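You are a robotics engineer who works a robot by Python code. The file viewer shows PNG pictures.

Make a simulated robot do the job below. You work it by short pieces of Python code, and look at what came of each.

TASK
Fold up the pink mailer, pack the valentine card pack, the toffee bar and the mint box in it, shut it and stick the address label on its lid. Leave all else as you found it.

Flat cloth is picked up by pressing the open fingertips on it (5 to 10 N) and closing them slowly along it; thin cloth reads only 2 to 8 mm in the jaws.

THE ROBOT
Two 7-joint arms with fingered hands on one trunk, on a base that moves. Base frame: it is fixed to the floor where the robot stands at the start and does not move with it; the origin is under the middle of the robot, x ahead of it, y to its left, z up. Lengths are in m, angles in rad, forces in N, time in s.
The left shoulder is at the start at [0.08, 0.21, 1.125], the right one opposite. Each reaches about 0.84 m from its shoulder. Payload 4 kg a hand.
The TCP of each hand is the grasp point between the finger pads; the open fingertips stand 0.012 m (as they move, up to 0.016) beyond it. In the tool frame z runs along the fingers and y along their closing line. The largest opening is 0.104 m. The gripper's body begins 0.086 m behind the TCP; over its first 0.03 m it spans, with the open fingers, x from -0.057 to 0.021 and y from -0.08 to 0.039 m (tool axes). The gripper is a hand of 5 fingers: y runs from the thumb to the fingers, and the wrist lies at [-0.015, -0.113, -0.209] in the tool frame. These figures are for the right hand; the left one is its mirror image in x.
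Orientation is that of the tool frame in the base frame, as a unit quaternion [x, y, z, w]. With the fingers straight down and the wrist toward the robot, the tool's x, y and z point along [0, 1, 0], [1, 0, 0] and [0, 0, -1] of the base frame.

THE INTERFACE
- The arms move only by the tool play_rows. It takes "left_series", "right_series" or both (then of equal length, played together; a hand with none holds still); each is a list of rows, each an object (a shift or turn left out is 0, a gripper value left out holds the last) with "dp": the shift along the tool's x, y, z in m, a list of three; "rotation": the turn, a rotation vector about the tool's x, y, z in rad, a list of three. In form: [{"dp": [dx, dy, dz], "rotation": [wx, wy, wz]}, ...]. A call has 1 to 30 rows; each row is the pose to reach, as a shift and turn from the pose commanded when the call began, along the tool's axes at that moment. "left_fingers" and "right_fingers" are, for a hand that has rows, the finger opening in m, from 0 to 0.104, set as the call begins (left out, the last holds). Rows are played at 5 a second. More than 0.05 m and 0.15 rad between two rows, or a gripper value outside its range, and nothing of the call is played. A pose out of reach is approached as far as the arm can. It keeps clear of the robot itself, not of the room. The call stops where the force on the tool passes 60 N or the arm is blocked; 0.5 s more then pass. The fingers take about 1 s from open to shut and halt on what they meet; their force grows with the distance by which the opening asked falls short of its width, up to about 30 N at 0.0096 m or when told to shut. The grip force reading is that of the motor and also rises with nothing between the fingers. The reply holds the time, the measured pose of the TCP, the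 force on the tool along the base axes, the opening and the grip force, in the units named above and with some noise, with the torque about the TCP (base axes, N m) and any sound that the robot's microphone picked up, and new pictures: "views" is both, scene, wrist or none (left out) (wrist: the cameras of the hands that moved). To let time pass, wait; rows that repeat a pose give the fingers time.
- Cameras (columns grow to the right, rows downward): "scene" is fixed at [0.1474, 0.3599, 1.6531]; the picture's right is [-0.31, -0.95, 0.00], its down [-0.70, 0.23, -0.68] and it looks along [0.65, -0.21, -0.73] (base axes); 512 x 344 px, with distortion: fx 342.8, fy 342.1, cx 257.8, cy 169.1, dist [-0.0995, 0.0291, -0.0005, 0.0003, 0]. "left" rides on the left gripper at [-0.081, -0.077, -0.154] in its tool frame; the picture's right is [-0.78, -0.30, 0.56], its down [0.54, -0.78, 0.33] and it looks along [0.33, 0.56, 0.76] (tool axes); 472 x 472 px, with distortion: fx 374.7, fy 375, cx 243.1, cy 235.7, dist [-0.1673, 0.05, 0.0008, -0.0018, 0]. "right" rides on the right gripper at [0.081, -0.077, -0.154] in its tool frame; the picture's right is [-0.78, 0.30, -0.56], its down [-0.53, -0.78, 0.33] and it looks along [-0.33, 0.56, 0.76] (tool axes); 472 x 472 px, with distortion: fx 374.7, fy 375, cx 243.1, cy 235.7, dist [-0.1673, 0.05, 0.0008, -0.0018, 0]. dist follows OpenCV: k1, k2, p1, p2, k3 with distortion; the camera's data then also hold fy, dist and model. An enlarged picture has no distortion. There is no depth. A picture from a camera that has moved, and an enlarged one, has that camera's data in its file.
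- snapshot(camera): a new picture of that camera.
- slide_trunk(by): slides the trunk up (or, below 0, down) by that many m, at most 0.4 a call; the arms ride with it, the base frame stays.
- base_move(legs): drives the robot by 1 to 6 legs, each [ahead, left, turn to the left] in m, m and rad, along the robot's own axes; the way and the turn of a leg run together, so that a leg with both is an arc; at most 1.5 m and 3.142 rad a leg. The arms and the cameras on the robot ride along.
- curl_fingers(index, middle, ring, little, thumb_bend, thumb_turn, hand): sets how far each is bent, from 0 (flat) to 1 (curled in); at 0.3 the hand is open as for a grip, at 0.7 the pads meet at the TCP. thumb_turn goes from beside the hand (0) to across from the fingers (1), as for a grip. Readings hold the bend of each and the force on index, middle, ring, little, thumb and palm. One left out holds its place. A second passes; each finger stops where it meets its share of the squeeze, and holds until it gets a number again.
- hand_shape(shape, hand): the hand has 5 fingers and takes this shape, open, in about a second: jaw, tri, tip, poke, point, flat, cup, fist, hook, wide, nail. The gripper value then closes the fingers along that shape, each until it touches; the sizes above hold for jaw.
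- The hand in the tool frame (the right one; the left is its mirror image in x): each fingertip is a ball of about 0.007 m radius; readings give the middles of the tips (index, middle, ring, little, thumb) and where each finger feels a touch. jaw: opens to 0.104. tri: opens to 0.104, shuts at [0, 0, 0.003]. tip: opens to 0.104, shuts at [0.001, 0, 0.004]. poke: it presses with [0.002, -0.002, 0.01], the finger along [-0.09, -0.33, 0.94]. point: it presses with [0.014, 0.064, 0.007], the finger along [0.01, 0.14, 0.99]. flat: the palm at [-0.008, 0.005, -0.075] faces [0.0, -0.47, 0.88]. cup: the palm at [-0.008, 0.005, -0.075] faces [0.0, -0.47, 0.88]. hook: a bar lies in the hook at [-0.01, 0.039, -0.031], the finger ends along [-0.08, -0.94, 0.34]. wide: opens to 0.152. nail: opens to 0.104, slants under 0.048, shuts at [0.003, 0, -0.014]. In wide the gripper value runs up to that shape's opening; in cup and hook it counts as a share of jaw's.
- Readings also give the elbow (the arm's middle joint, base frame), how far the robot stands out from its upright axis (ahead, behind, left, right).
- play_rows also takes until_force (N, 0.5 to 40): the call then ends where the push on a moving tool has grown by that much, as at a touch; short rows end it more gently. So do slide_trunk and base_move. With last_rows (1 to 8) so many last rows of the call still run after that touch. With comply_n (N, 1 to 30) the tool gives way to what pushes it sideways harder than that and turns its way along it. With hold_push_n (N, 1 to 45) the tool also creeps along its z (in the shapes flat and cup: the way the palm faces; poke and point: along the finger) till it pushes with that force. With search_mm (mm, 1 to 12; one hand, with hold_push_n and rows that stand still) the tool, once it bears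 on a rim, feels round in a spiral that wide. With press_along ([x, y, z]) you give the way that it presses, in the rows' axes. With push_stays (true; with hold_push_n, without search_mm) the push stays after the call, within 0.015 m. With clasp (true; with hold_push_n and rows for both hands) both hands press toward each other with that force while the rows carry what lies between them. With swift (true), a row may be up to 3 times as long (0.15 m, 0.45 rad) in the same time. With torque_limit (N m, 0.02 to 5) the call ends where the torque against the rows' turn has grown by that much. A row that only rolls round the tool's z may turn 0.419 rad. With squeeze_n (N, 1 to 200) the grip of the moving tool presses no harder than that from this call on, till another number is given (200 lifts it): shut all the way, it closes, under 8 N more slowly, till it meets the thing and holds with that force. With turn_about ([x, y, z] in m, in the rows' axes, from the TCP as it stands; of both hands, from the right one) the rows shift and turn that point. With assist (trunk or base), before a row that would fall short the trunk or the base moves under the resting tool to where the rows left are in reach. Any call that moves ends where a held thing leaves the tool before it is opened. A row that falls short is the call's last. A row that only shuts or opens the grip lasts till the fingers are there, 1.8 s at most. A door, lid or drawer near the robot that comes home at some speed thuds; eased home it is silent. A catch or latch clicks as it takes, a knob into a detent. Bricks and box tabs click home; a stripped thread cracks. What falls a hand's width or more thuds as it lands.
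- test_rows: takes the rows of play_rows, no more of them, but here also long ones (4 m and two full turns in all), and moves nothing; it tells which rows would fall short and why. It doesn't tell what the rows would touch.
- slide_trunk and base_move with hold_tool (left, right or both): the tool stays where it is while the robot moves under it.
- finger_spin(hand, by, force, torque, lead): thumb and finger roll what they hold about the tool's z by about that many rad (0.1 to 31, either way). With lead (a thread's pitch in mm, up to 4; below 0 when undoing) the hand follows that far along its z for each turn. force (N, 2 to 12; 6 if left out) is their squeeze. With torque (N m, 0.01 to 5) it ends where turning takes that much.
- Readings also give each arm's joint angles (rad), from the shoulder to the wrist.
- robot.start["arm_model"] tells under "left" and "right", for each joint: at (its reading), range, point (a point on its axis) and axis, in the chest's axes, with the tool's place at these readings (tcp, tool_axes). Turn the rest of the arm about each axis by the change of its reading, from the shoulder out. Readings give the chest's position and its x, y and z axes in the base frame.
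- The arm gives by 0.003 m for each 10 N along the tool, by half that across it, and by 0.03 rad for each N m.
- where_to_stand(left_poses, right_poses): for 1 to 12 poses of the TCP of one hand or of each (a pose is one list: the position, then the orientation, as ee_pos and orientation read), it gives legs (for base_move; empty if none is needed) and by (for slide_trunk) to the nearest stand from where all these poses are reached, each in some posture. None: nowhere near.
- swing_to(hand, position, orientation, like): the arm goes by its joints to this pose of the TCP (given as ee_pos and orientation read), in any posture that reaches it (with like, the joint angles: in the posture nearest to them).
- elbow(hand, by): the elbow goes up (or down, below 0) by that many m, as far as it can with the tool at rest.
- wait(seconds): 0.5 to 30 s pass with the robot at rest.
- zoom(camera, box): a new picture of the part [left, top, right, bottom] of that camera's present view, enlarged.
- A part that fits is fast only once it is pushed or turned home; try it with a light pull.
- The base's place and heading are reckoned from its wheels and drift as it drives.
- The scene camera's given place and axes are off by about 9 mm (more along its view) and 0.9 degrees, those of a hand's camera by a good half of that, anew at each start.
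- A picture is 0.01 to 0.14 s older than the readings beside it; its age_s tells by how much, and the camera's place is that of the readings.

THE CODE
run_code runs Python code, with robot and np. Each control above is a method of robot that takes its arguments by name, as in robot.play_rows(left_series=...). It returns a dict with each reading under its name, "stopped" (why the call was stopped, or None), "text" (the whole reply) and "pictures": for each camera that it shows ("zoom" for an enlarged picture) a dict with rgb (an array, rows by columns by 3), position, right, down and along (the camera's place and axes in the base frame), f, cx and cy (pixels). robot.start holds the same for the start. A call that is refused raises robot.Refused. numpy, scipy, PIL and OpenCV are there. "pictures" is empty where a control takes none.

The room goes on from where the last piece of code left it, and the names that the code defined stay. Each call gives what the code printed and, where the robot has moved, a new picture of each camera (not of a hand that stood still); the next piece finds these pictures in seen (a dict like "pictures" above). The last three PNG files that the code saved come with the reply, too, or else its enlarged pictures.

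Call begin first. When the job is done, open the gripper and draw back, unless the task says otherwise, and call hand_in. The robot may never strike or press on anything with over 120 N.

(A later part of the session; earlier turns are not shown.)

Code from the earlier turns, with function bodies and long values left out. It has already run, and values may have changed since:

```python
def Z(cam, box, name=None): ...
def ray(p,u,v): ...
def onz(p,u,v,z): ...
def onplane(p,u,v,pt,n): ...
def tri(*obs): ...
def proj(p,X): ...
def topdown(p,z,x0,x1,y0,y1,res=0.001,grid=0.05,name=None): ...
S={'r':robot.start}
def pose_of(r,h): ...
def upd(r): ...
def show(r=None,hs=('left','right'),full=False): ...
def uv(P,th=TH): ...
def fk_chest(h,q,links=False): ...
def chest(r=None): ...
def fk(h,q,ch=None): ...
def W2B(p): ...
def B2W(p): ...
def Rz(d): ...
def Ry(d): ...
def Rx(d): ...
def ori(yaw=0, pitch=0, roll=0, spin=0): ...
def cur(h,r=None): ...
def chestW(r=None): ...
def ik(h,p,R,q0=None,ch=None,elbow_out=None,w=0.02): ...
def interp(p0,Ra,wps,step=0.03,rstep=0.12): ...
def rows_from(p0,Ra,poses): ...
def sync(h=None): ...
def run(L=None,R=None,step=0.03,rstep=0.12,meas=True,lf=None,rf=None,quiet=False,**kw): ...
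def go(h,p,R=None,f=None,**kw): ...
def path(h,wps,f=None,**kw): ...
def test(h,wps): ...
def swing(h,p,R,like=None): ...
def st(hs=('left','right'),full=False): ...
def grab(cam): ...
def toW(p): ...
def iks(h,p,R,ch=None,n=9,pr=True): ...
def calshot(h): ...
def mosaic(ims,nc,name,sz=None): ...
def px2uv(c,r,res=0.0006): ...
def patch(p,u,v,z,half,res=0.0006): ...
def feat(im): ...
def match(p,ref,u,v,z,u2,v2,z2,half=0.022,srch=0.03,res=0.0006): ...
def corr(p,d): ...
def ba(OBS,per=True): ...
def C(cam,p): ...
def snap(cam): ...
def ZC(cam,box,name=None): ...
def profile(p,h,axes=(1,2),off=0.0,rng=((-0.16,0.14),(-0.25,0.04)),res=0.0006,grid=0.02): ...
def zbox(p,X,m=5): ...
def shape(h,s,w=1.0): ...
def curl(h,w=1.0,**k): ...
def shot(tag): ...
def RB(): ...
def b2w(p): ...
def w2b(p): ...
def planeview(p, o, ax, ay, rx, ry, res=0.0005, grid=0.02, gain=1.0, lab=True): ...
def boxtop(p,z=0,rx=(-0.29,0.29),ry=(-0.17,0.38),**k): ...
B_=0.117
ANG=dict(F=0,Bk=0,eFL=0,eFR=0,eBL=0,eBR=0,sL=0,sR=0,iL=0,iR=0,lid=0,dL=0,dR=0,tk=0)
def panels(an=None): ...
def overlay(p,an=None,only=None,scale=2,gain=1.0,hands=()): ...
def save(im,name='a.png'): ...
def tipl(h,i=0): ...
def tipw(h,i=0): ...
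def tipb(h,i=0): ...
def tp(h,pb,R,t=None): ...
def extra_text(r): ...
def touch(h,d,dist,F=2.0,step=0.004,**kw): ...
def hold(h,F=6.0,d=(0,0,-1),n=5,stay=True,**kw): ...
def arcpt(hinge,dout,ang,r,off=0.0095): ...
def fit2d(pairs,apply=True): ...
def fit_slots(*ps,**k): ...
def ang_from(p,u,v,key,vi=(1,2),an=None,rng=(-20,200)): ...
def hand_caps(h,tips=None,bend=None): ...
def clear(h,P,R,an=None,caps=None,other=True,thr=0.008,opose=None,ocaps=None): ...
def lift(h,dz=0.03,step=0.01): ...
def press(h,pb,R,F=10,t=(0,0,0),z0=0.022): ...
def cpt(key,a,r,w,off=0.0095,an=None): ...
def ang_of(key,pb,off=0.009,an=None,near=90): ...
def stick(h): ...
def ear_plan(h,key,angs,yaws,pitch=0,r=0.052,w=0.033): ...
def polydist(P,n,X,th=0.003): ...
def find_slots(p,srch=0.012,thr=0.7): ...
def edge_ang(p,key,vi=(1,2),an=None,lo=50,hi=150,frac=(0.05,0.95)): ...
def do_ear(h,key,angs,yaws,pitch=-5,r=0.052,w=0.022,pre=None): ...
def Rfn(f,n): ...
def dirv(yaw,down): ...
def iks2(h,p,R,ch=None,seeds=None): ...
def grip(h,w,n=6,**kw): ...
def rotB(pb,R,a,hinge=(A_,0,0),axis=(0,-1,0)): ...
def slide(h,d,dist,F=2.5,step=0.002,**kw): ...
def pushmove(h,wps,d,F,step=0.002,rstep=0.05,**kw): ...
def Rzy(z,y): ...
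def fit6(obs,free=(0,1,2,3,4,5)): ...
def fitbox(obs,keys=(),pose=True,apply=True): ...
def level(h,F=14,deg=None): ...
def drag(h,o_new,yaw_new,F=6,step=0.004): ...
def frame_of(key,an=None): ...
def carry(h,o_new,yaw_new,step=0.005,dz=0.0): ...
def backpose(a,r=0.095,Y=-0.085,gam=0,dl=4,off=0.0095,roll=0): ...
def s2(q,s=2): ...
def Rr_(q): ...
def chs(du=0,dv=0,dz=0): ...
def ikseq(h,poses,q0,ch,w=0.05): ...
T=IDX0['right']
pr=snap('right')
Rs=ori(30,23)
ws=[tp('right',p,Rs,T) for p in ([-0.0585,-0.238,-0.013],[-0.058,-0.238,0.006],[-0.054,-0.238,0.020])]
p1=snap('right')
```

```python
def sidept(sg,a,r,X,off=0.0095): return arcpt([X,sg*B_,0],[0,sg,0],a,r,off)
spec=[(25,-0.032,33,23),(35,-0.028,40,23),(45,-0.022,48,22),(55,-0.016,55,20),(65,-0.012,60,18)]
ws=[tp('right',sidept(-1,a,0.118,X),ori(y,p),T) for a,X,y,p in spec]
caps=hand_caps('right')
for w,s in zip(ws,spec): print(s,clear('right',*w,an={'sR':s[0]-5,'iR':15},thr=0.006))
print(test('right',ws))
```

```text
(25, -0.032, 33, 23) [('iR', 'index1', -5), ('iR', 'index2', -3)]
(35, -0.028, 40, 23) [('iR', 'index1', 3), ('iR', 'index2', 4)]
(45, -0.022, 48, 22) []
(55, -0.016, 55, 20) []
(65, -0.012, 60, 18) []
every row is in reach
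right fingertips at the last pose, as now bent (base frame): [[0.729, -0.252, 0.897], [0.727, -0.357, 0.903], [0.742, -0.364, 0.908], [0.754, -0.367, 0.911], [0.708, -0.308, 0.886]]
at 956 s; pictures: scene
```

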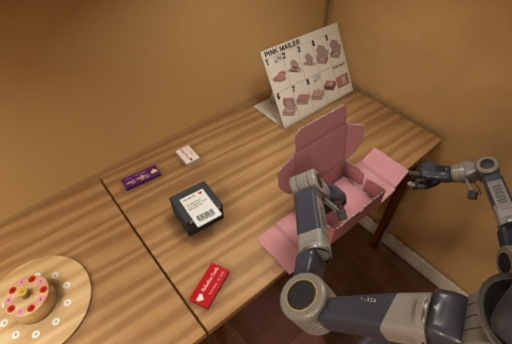

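```python
path('right',ws,step=0.008,rstep=0.06)
print(tipb('right'),S['r']['right_finger forces'],S['r']['right_bend']); st(full=True)
pl=snap('left'); pr=snap('right')
save(overlay(pl,an={'sR':55,'iR':20}),'a.png'); save(overlay(pr,an={'sR':55,'iR':20}),'b.png')
```

```text
[-0.0145 -0.17    0.1126] [0.8, 0.1, 0.0, 0.0, 0.2, 0.0] [0.0, 1.0, 1.0, 1.0, 0.99, 0.87]
left p [ 0.5958 -0.2556  0.8136] z [ 0.   -0.01 -1.  ] y [ 0.01 -1.    0.01] F [-0.2  0.6 15.6] w 0.058 ff [2.8, 0.6, 0.0, 0.0, 11.5, 0.1]
   j [0.391, 1.063, -1.375, 1.101, 1.581, -1.112, -1.03] elbow [0.3843 0.0632 1.0332] bend [0.49, 0.48, 0.47, 0.47, 0.48, 1.0]
right p [ 0.5674 -0.559   0.852 ] z [ 0.15  0.27 -0.95] y [0.46 0.83 0.31] F [-0.  -1.3 -0.6] w 0.0561 ff [0.8, 0.1, 0.0, 0.0, 0.2, 0.0]
   j [1.086, 0.648, -0.773, 1.311, 1.381, -1.546, -1.29] elbow [ 0.2193 -0.6305  0.9358] bend [0.0, 1.0, 1.0, 1.0, 0.99, 0.87]
at 959 s; pictures: scene, right, a.png, b.png
```

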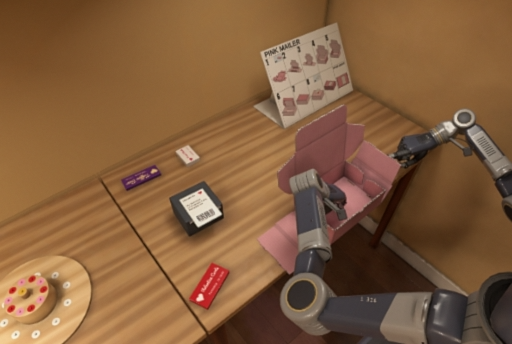

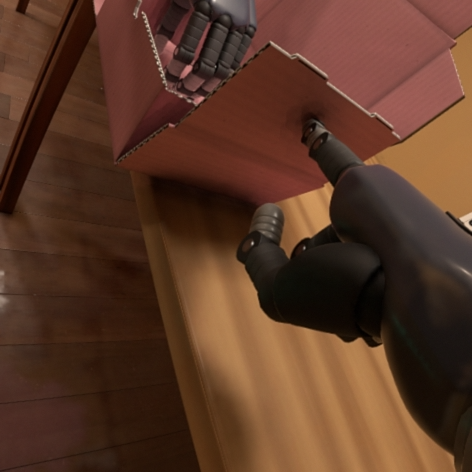

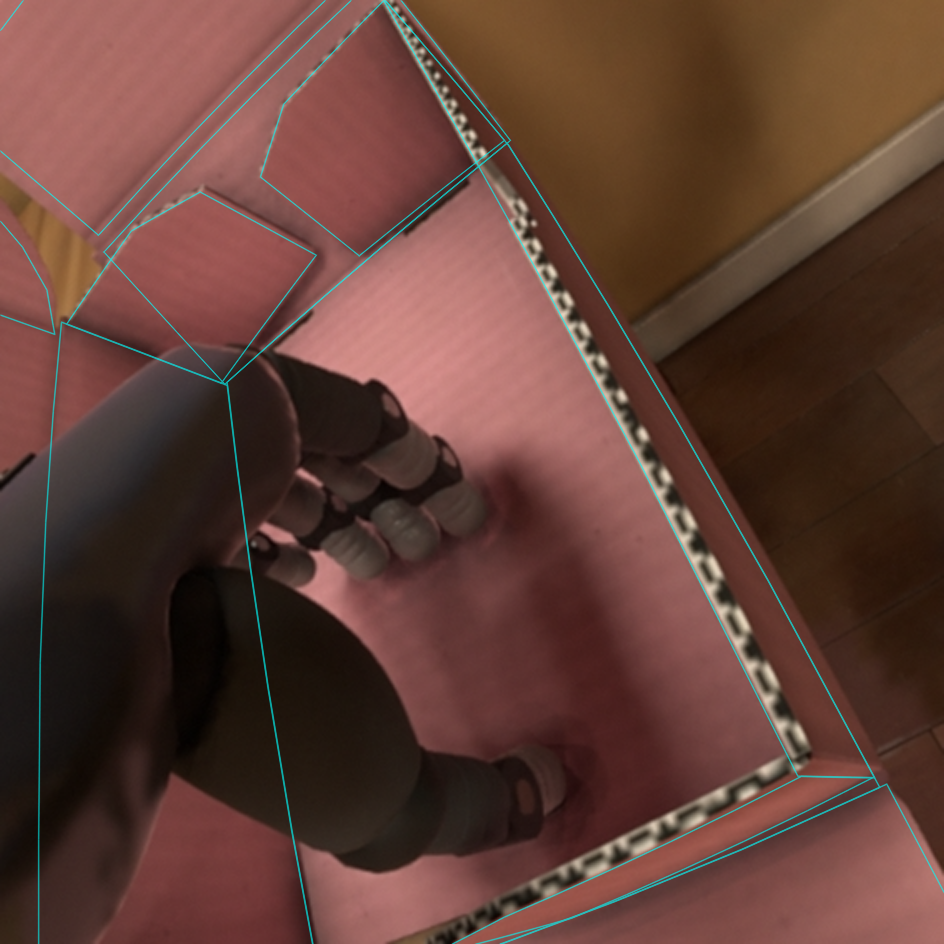

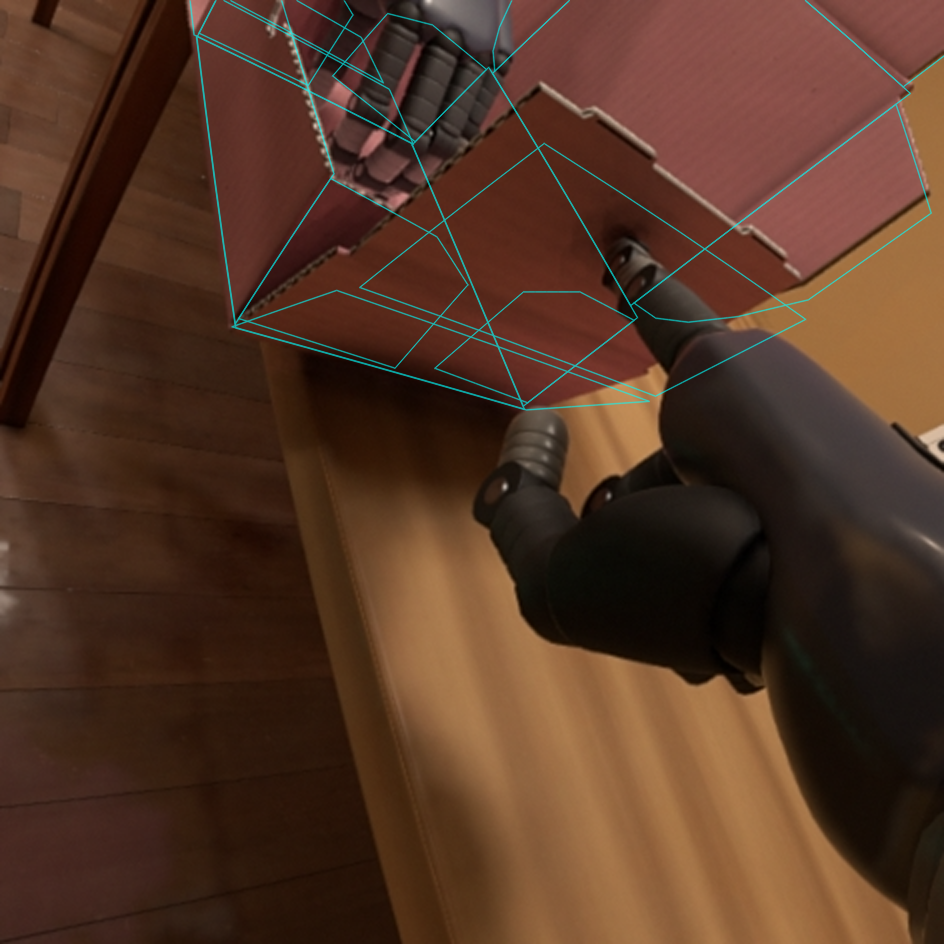

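```python
ws=[tp('right',sidept(-1,a,0.12,X),ori(y,p),T) for a,X,y,p in [(75,-0.008,66,12),(86,-0.005,72,5)]]
spec=[(15,76,0),(30,78,-5),(45,80,-10)]
ws+=[tp('right',cpt('iR',a,0.045,0.078,an={'sR':90}),ori(y,p),T) for a,y,p in spec]
for w,s in zip(ws[2:],spec): print(s,clear('right',*w,an={'sR':90,'iR':s[0]},thr=0.01))
print(test('right',ws))
path('right',ws,step=0.006,rstep=0.06)
print(tipb('right'),S['r']['right_finger forces'],S['r']['right_bend']); st()
pl=snap('left'); pr=snap('right')
save(overlay(pl,an={'sR':90,'iR':45}),'a.png'); save(overlay(pr,an={'sR':90,'iR':45},only=['sR','iR','F','base']),'b.png')
```

```text
(15, 76, 0) [('iR', 'index2', 10), ('iR', 'index3', -5)]
(30, 78, -5) [('iR', 'index3', -3)]
(45, 80, -10) [('iR', 'index3', -1)]
every row is in reach
right fingertips at the last pose, as now bent (base frame): [[0.699, -0.154, 0.927], [0.737, -0.254, 0.968], [0.753, -0.253, 0.974], [0.765, -0.25, 0.977], [0.705, -0.227, 0.932]]
[-0.0102 -0.0823  0.125 ] [1.8, 0.1, 0.0, 0.0, 0.1, 0.0] [0.0, 1.0, 1.0, 1.0, 0.99, 0.87]
left p [ 0.5958 -0.2555  0.8136] z [ 0.   -0.01 -1.  ] y [ 0.01 -1.    0.01] F [ 0.   1.3 15. ] w 0.0581 ff [2.8, 0.7, 0.0, 0.0, 11.5, 0.0]
right p [ 0.5978 -0.4925  0.912 ] z [-0.02 -0.16 -0.99] y [ 0.17  0.97 -0.17] F [ 0.9 -1.6  1.2] w 0.0554 ff [1.8, 0.1, 0.0, 0.0, 0.1, 0.0]
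at 963 s; pictures: scene, right, a.png, b.png
```

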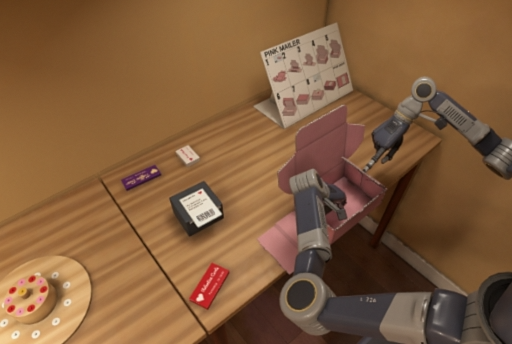

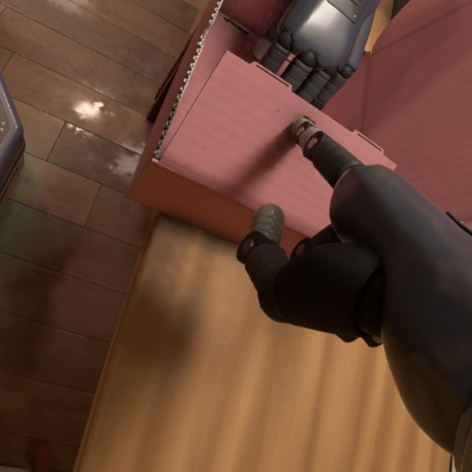

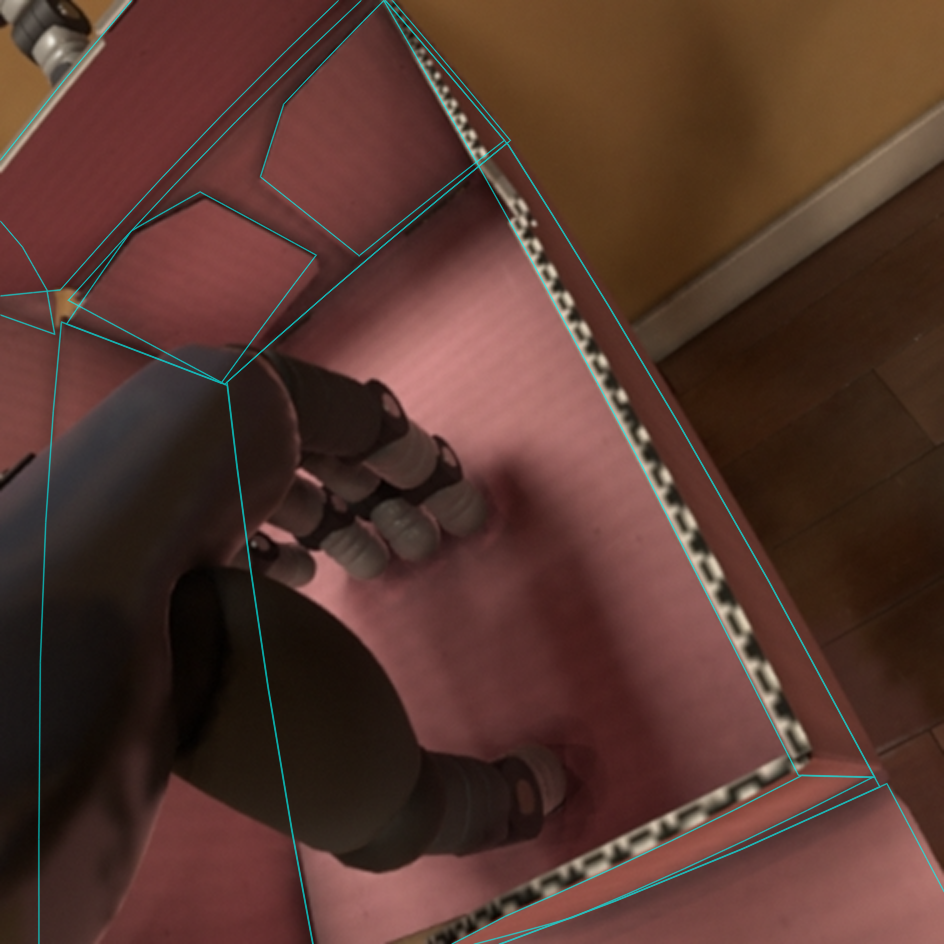

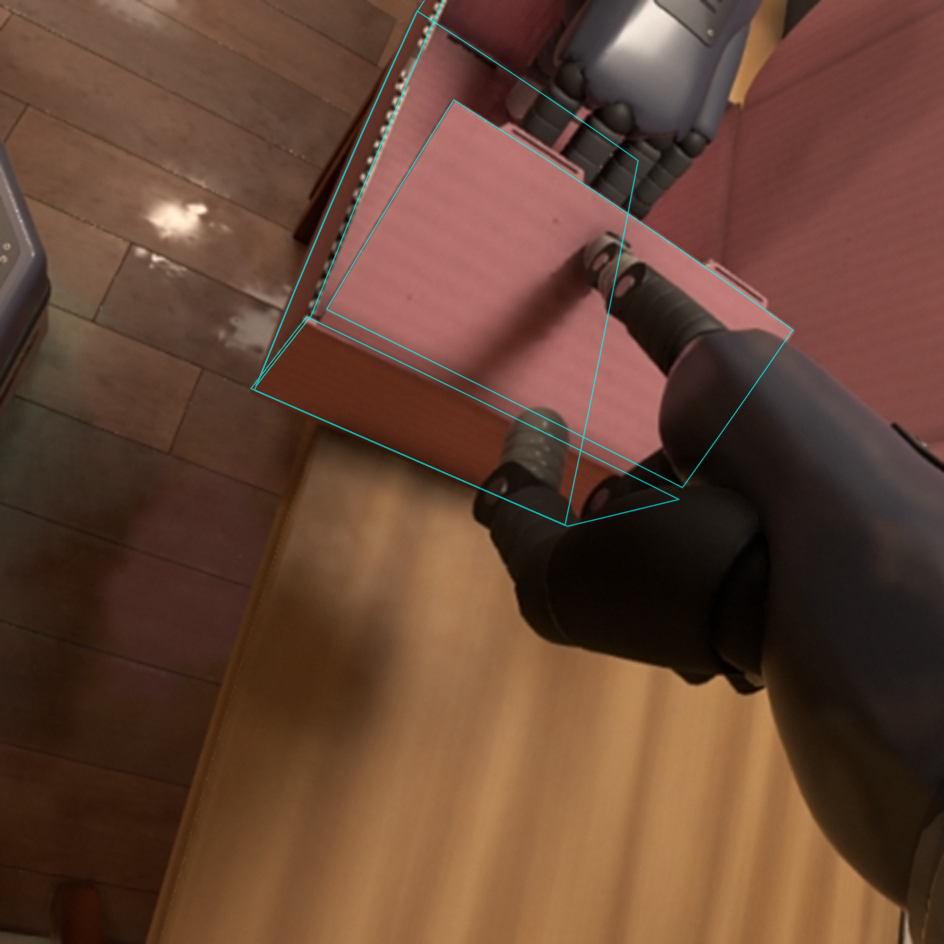

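```python
spec=[(60,82,-15),(75,84,-20),(90,86,-24),(105,88,-28),(120,88,-32)]
ws=[tp('right',cpt('iR',a,0.045,0.076,an={'sR':90}),ori(y,p),T) for a,y,p in spec]
for w,s in zip(ws,spec): print(s,clear('right',*w,an={'sR':90,'iR':s[0]},thr=0.01))
print(test('right',ws))
```

```text
(60, 82, -15) [('iR', 'index3', 2)]
(75, 84, -20) [('iR', 'index3', 3)]
(90, 86, -24) [('iR', 'index3', 5)]
(105, 88, -28) [('iR', 'index3', 6)]
(120, 88, -32) [('iR', 'index3', 7)]
every row is in reach
right fingertips at the last pose, as now bent (base frame): [[0.685, -0.139, 0.864], [0.737, -0.202, 0.944], [0.751, -0.196, 0.951], [0.762, -0.191, 0.953], [0.706, -0.196, 0.898]]
at 963 s; pictures: scene
```

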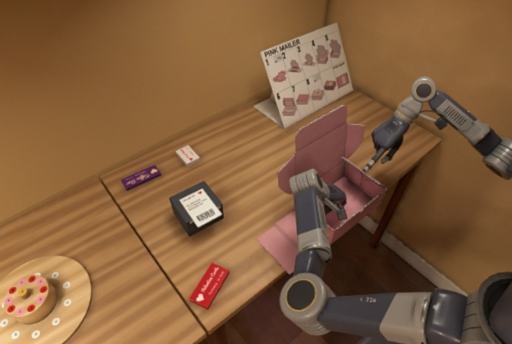

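```python
path('right',ws,step=0.006,rstep=0.06)
print(tipb('right'),S['r']['right_finger forces'],S['r']['right_bend']); st()
pl=snap('left'); pr=snap('right')
save(overlay(pl,an={'sR':90,'iR':118}),'a.png'); save(overlay(pr,an={'sR':90,'iR':118},only=['sR','iR','F','base']),'b.png')
```

```text
[-0.0088 -0.0636  0.0631] [1.9, 0.0, 0.1, 0.0, 0.0, 0.0] [0.0, 1.0, 1.0, 1.0, 0.99, 0.87]
left p [ 0.5959 -0.2552  0.8136] z [ 0.   -0.01 -1.  ] y [ 0.01 -1.    0.01] F [-0.9 -0.2 14.6] w 0.0581 ff [2.1, 0.8, 0.0, 0.1, 12.3, 0.0]
right p [ 0.6153 -0.4682  0.8928] z [-0.01 -0.54 -0.84] y [ 0.01  0.84 -0.54] F [0.1 1.1 1. ] w 0.0546 ff [1.9, 0.0, 0.1, 0.0, 0.0, 0.0]
at 966 s; pictures: scene, right, a.png, b.png
```

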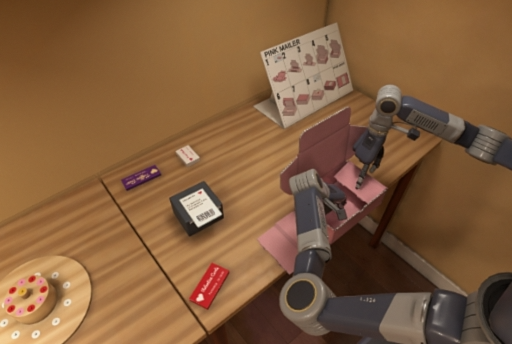

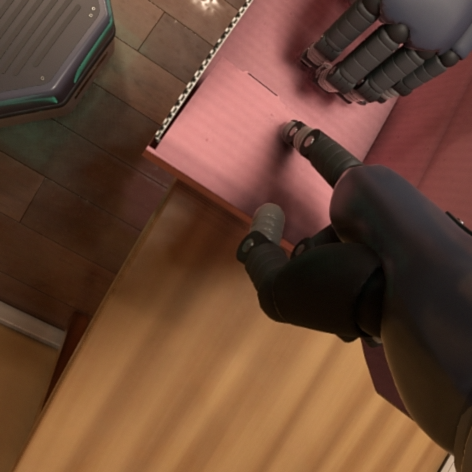

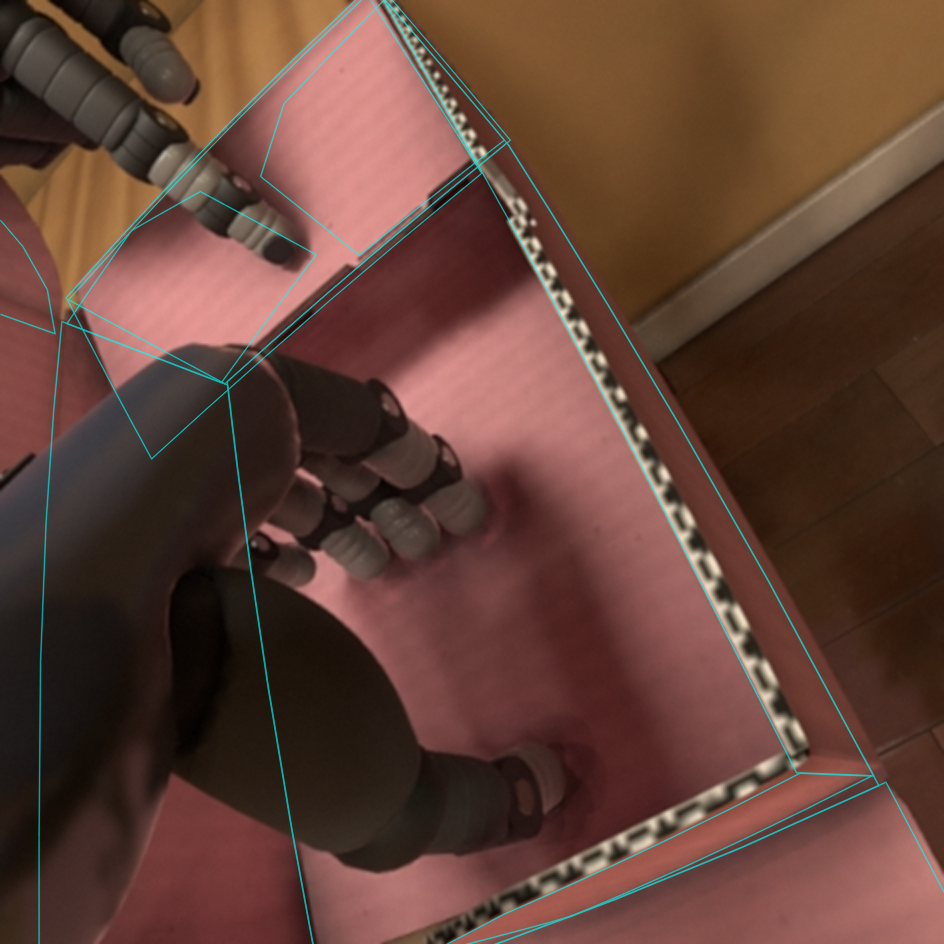

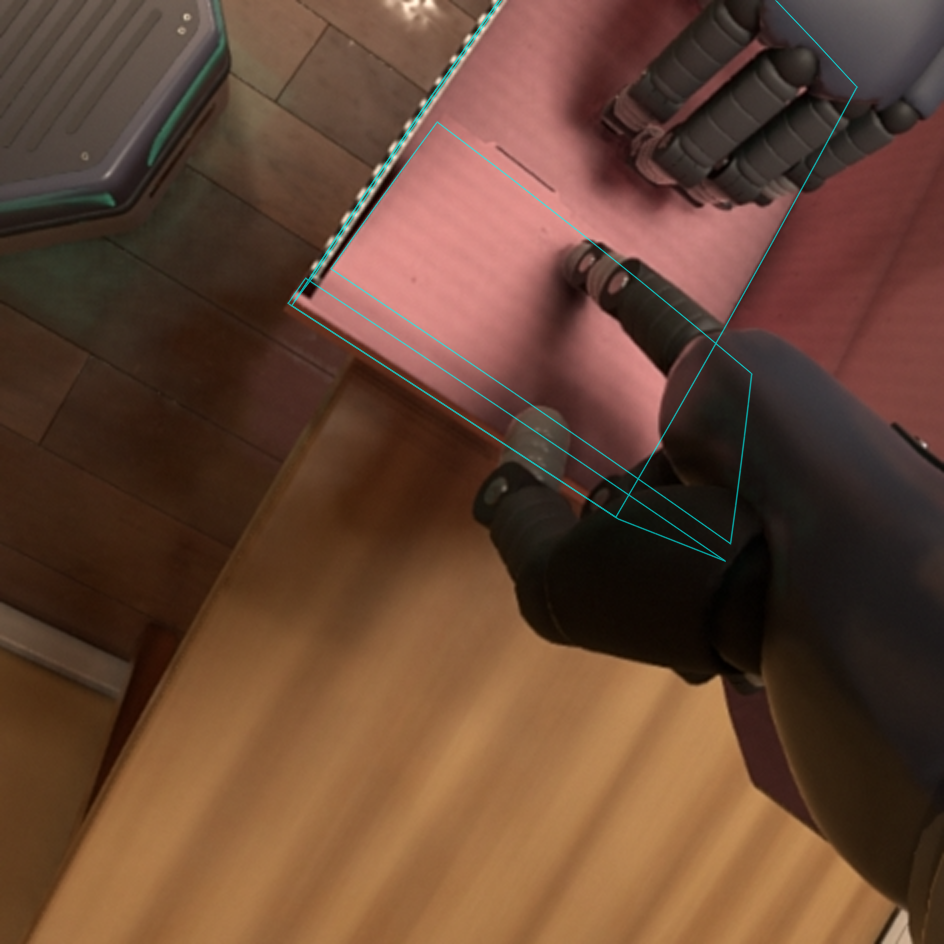

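```python
path('right',[tp('right',[-0.005,-0.075,0.10],ori(86,-22),T),tp('right',[-0.01,-0.10,0.17],ori(86,-10),T),tp('right',[-0.01,-0.14,0.19],ori(88,0),(0,0,0))],step=0.012,rstep=0.08)
shape('right','jaw',1.5)
st(full=True)
pl=snap('left'); pr=snap('right')
save(overlay(pl,an={'sR':65,'iR':70}),'a.png'); save(overlay(pr,an={'sR':65,'iR':70}),'b.png')
```

```text
left p [ 0.5958 -0.2554  0.8136] z [ 0.   -0.01 -1.  ] y [ 0.01 -1.    0.01] F [-1.   0.5 15. ] w 0.0586 ff [2.4, 0.6, 0.0, 0.0, 12.2, 0.1]
   j [0.393, 1.065, -1.375, 1.105, 1.58, -1.114, -1.026] elbow [0.3845 0.0636 1.0349] bend [0.49, 0.47, 0.47, 0.47, 0.48, 1.0]
right p [ 0.5956 -0.4426  0.9909] z [-0. -0. -1.] y [ 0.02  1.   -0.  ] F [-0.4 -0.5 -0.6] w 0.0957 ff [0.1, 0.0, 0.1, 0.0, 0.1, 0.0]
   j [0.611, 1.148, -0.805, 1.258, 1.468, -1.796, -1.04] elbow [ 0.3631 -0.6405  1.0466] bend [0.32, 0.3, 0.3, 0.29, 0.34, 0.97]
at 972 s; pictures: scene, right, a.png, b.png
```

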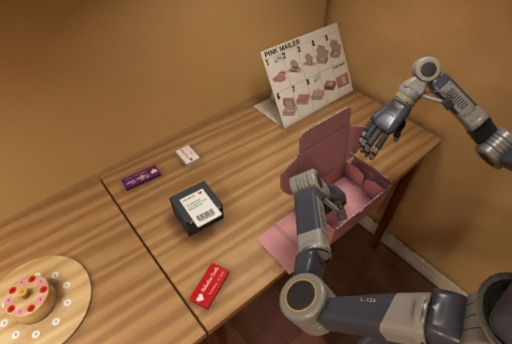

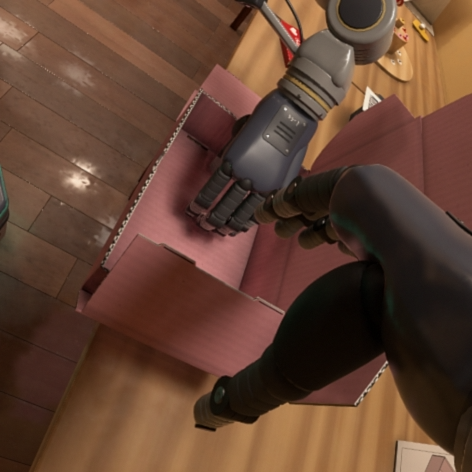

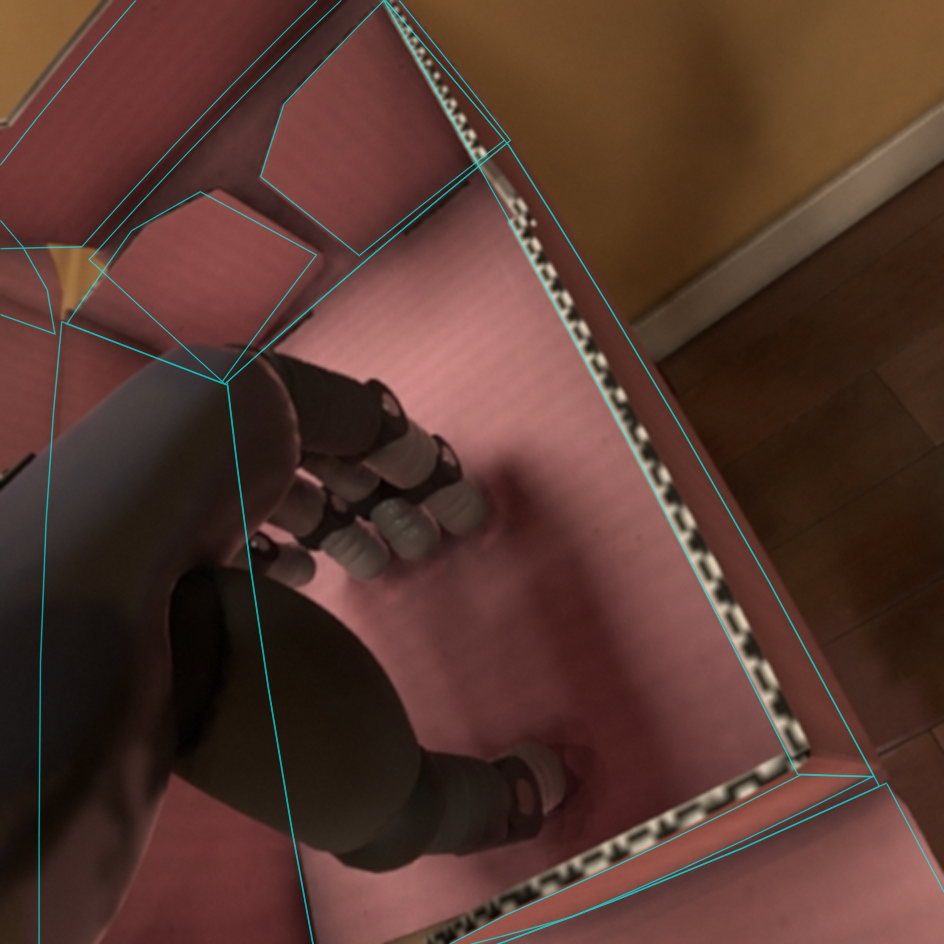

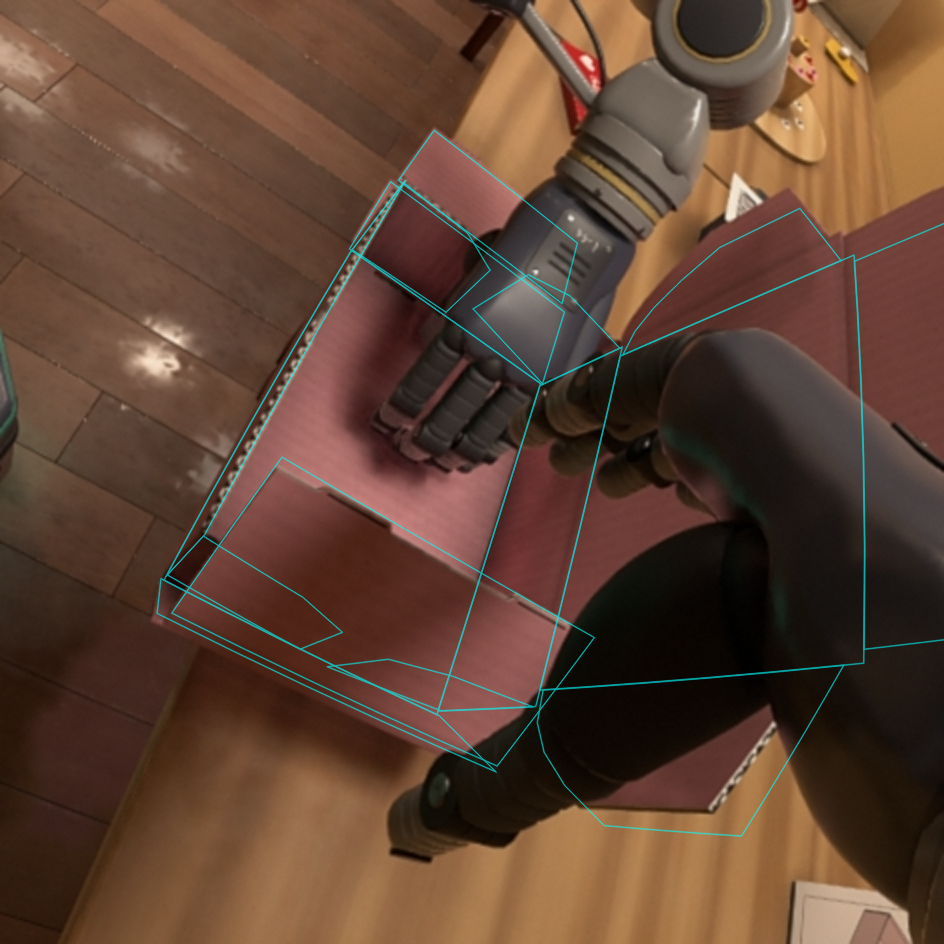

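```python
ANG.update(sR=63,iR=70,Bk=84)
fitbox([(pr,(845,234),2,('lid',1)),(pr,(790,189),2,('dL',5)),(pr,(712,808),2,('dR',4)),(pr,(278,466),2,('iR',2)),(pr,(153,620),2,('sR',2)),(pr,(434,130),2,('iL',2))],keys=('sR','iR','Bk','dR'),pose=False)
print(ANG)
grip('right',0.06,n=6)
print(S['r']['right_fingertips'])
save(overlay(snap('right')),'b.png')
```

```text
o [ 0.6057 -0.3038  0.8015] yaw 0.8 {'sR': 62.9, 'iR': 70.7, 'Bk': 85.1, 'dR': -53.8} res [-2.1  1.1 -0.6  2.4 -3.4 -0.9 -0.6 -0.1 -0.1 -0.3 -0.2 -0.1]
{'F': 89.97699896622922, 'Bk': 85.14042972577319, 'eFL': 88.27210580352606, 'eFR': 87.59078258586702, 'eBL': 82.8601047258557, 'eBR': 83.78988026217952, 'sL': 0, 'sR': 62.90048199886451, 'iL': 0, 'iR': 70.67716604245521, 'lid': -1.062592357803321, 'dL': 0, 'dR': -53.764367557509445, 'tk': 0}
[[0.0052, 0.037, 0.0038], [-0.011, 0.0369, 0.0036], [-0.0277, 0.0376, -0.0005], [-0.0429, 0.0401, -0.0123], [-0.0005, -0.0378, 0.003]]
at 977 s; pictures: scene, right, b.png
```

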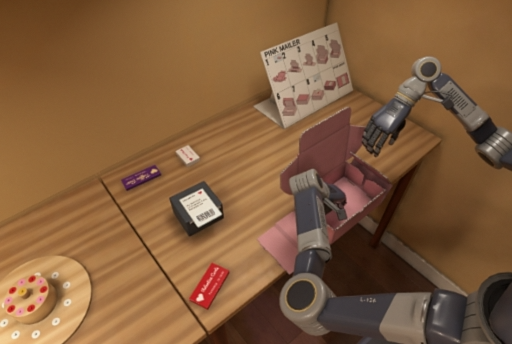

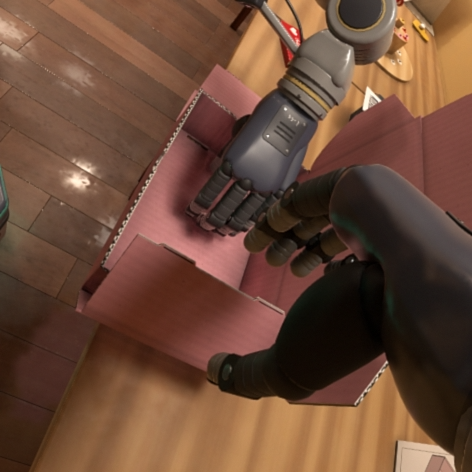

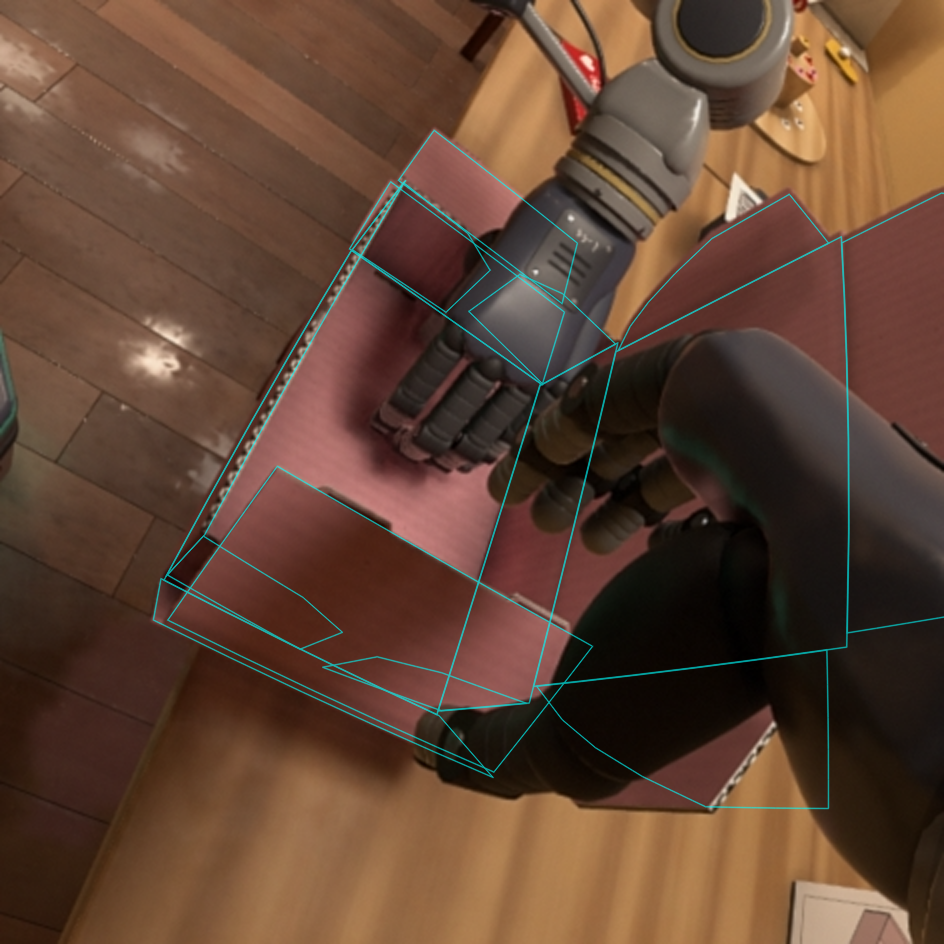

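```python
ANG.update(dR=14)
fitbox([(pr,(712,808),2,('dR',5))],keys=('dR',),pose=False)
grip('right',0.05,n=5)
tf=np.array(S['r']['right_fingertips']); print(tf)
Tm=tf[1].copy(); Tm[0]=0
Rj=ori(90,0); X0=-0.008
pts=[([X0,-0.115,0.135],63,71),([X0,-0.105,0.122],66,72),([X0,-0.085,0.108],80,75),([X0,-0.068,0.093],90,82),([X0,-0.0645,0.075],90,100),([X0,-0.0645,0.05],90,126),([X0,-0.0645,0.035],90,138)]
ws=[tp('right',p,Rj,Tm) for p,_,_ in pts]
for w,(p,s,i) in zip(ws,pts): print(p,clear('right',*w,an={'sR':s,'iR':i},thr=0.008))
print(test('right',ws))
```

```text
o [ 0.6057 -0.3038  0.8015] yaw 0.8 {'dR': 21.3} res [-3.2  1. ]
[[ 0.0063  0.032   0.0044]
 [-0.0109  0.0325  0.0043]
 [-0.0269  0.033   0.0002]
 [-0.0433  0.0355 -0.012 ]
 [ 0.0003 -0.0321  0.0026]]
[-0.008, -0.115, 0.135] []
[-0.008, -0.105, 0.122] [('iR', 'index3', 0), ('iR', 'middle3', 0), ('iR', 'ring3', 3)]
[-0.008, -0.085, 0.108] [('iR', 'index3', 1), ('iR', 'little2', 8), ('iR', 'middle3', 1), ('iR', 'ring3', 4)]
[-0.008, -0.068, 0.093] [('iR', 'index3', -1), ('iR', 'middle3', -1), ('iR', 'ring3', 3)]
[-0.008, -0.0645, 0.075] [('sR', 'thumb3', 3), ('iR', 'index3', -3), ('iR', 'middle3', -3), ('iR', 'ring3', 1), ('iR', 'thumb3', 7)]
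[-0.008, -0.0645, 0.05] [('eFR', 'thumb3', 2), ('sR', 'thumb3', 3), ('iR', 'index3', -3), ('iR', 'middle3', -3), ('iR', 'ring3', 1)]
[-0.008, -0.0645, 0.035] [('eFR', 'thumb2', 8), ('eFR', 'thumb3', 2), ('sR', 'thumb3', 3), ('iR', 'index3', -2), ('iR', 'middle3', -1), ('iR', 'ring3', 2)]
every row is in reach
right fingertips at the last pose, as now bent (base frame): [[0.683, -0.143, 0.837], [0.699, -0.137, 0.837], [0.714, -0.131, 0.841], [0.728, -0.123, 0.853], [0.712, -0.202, 0.838]]
at 978 s; pictures: scene, right
```

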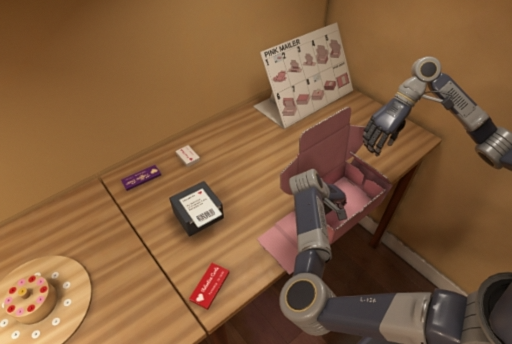

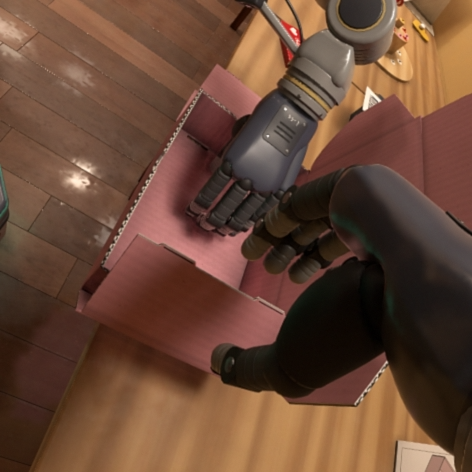

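```python
path('right',ws[:1],step=0.015)
path('right',ws[1:5],step=0.005)
print(tipb('right',1),tipb('right',4),S['r']['right_finger forces']); st()
p1=snap('left')
path('right',ws[5:],step=0.005)
print(tipb('right',1),tipb('right',4),S['r']['right_finger forces']); st()
pl=snap('left'); pr=snap('right')
save(overlay(p1,an={'sR':90,'iR':102},only=['sR','iR','base']),'a.png'); save(overlay(pl,an={'sR':90,'iR':140},only=['sR','iR','base']),'b.png')
```

```text
[ 0.0014 -0.0621  0.0766] [-0.0097 -0.1264  0.0771] [1.3, 0.1, 0.0, 0.0, 1.7, 0.0]
left p [ 0.5958 -0.2553  0.8136] z [ 0.   -0.01 -1.  ] y [ 0.01 -1.    0.01] F [ 0.   0.4 14.5] w 0.0586 ff [1.8, 0.5, 0.1, 0.0, 12.3, 0.0]
right p [ 0.5976 -0.3982  0.8813] z [ 0.  0. -1.] y [-0.02  1.    0.  ] F [-0.2 -0.   3.2] w 0.0508 ff [1.3, 0.1, 0.0, 0.0, 1.7, 0.0]
[ 0.0028 -0.0661  0.034 ] [-0.0078 -0.1306  0.0355] [0.8, 1.4, 0.0, 0.1, 0.0, 0.0]
left p [ 0.5958 -0.2553  0.8136] z [ 0.   -0.01 -1.  ] y [ 0.01 -1.    0.01] F [ 1.  -0.2 14.8] w 0.0586 ff [1.9, 0.5, 0.0, 0.1, 12.3, 0.0]
right p [ 0.5995 -0.4024  0.8397] z [-0.  0. -1.] y [-0.02  1.    0.  ] F [-0.3  0.9  2.5] w 0.0506 ff [0.8, 1.4, 0.0, 0.1, 0.0, 0.0]
at 985 s; pictures: scene, right, a.png, b.png
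```

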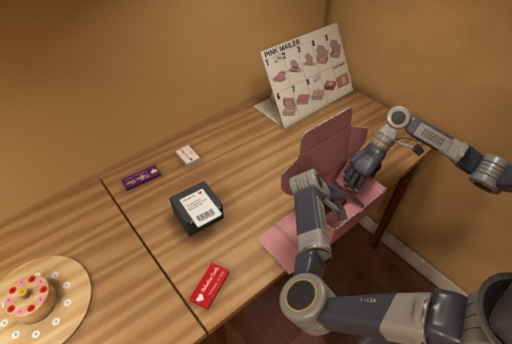

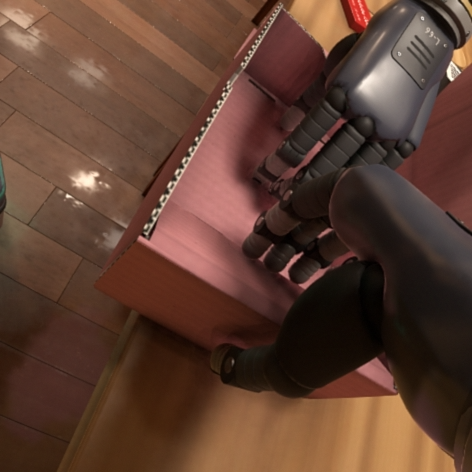

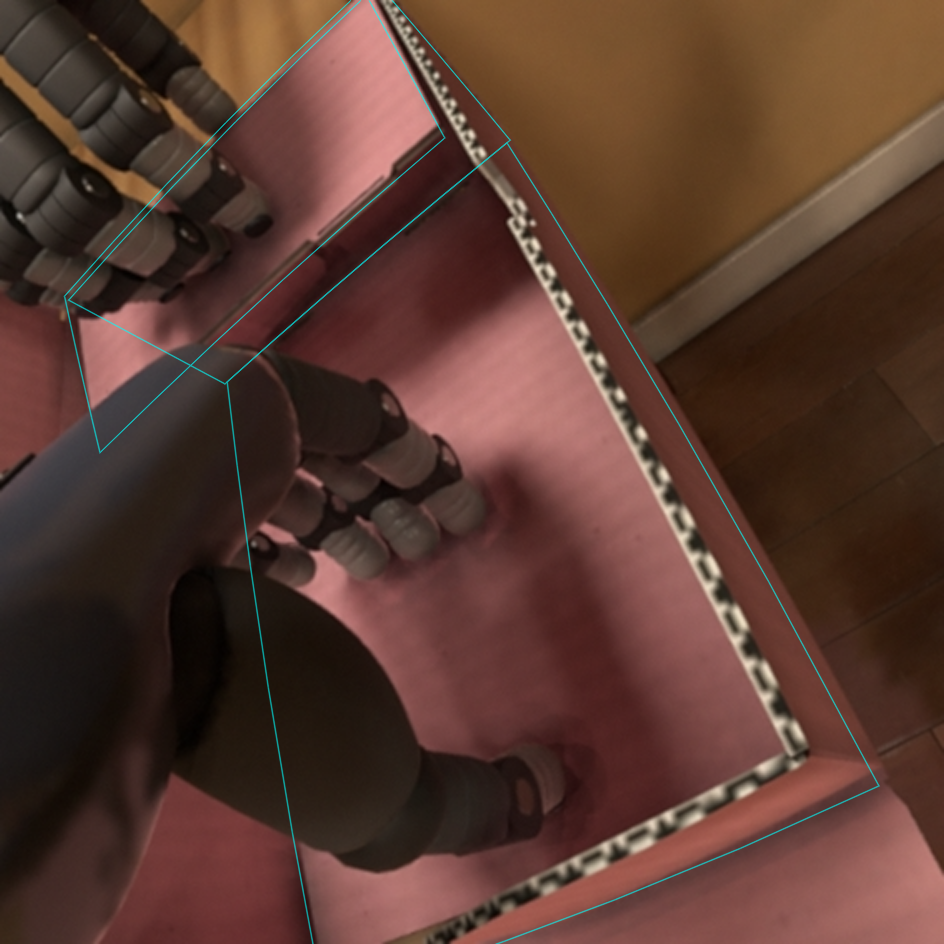

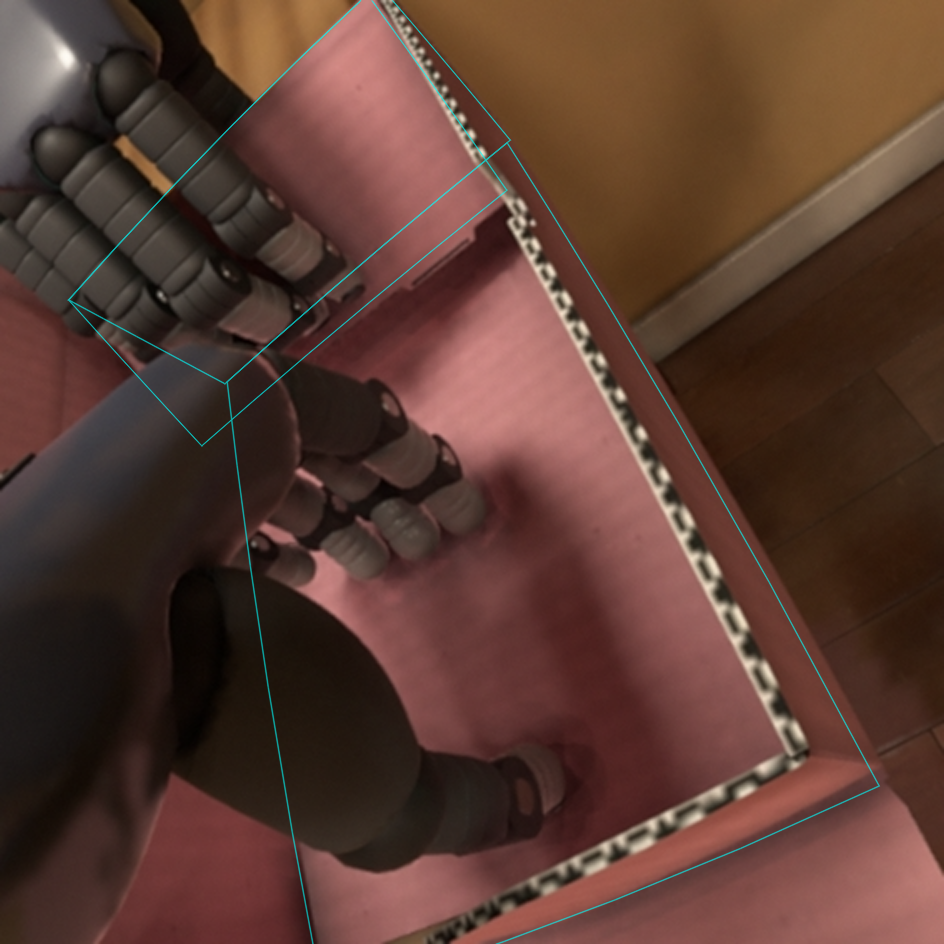

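```python
def squeeze_wall(h,sg,X0,Rj,steps,z=0.037):
    for w,Y in steps:
        r=path(h,[tp(h,[X0,Y,z],Rj,(0,0,0))]*3,f=w,step=0.004)
        print(w,tipb(h,1),tipb(h,4),r[h+'_finger forces'],r[h+'_width'],B2W(r[h+'_wrist_force']).round(1),[l for l in r['text'].split('\n') if 'sound' in l.lower() or 'click' in l.lower()])
squeeze_wall('right',-1,X0,Rj,[(0.042,-0.100),(0.034,-0.104),(0.026,-0.108),(0.018,-0.111)])
pl=snap('left'); save(overlay(pl,an={'sR':90,'iR':170},only=['sR','iR','base']),'b.png')
```

```text
0.042 [ 0.0031 -0.0723  0.0342] [-0.0079 -0.1271  0.036 ] [1.6, 0.8, 0.0, 0.0, 2.9, 0.1] 0.0417 [-0.1 -0.6  0. ] []
0.034 [ 0.0039 -0.0821  0.0353] [-0.0072 -0.1278  0.0352] [1.3, 0.7, 0.0, 0.0, 4.3, 0.1] 0.0314 [-0.  -3.3  3. ] []
0.026 [ 0.0018 -0.0908  0.0347] [-0.0093 -0.1275  0.0348] [1.6, 0.4, 0.0, 0.0, 6.4, 0.0] 0.0258 [-0.3 -3.7  2.9] []
0.018 [ 0.0038 -0.092   0.0327] [-0.0065 -0.1259  0.0338] [7.1, 3.6, 0.8, 0.0, 15.7, 0.0] 0.0208 [-1.3 -3.2  2.1] []
at 990 s; pictures: scene, right, b.png
```

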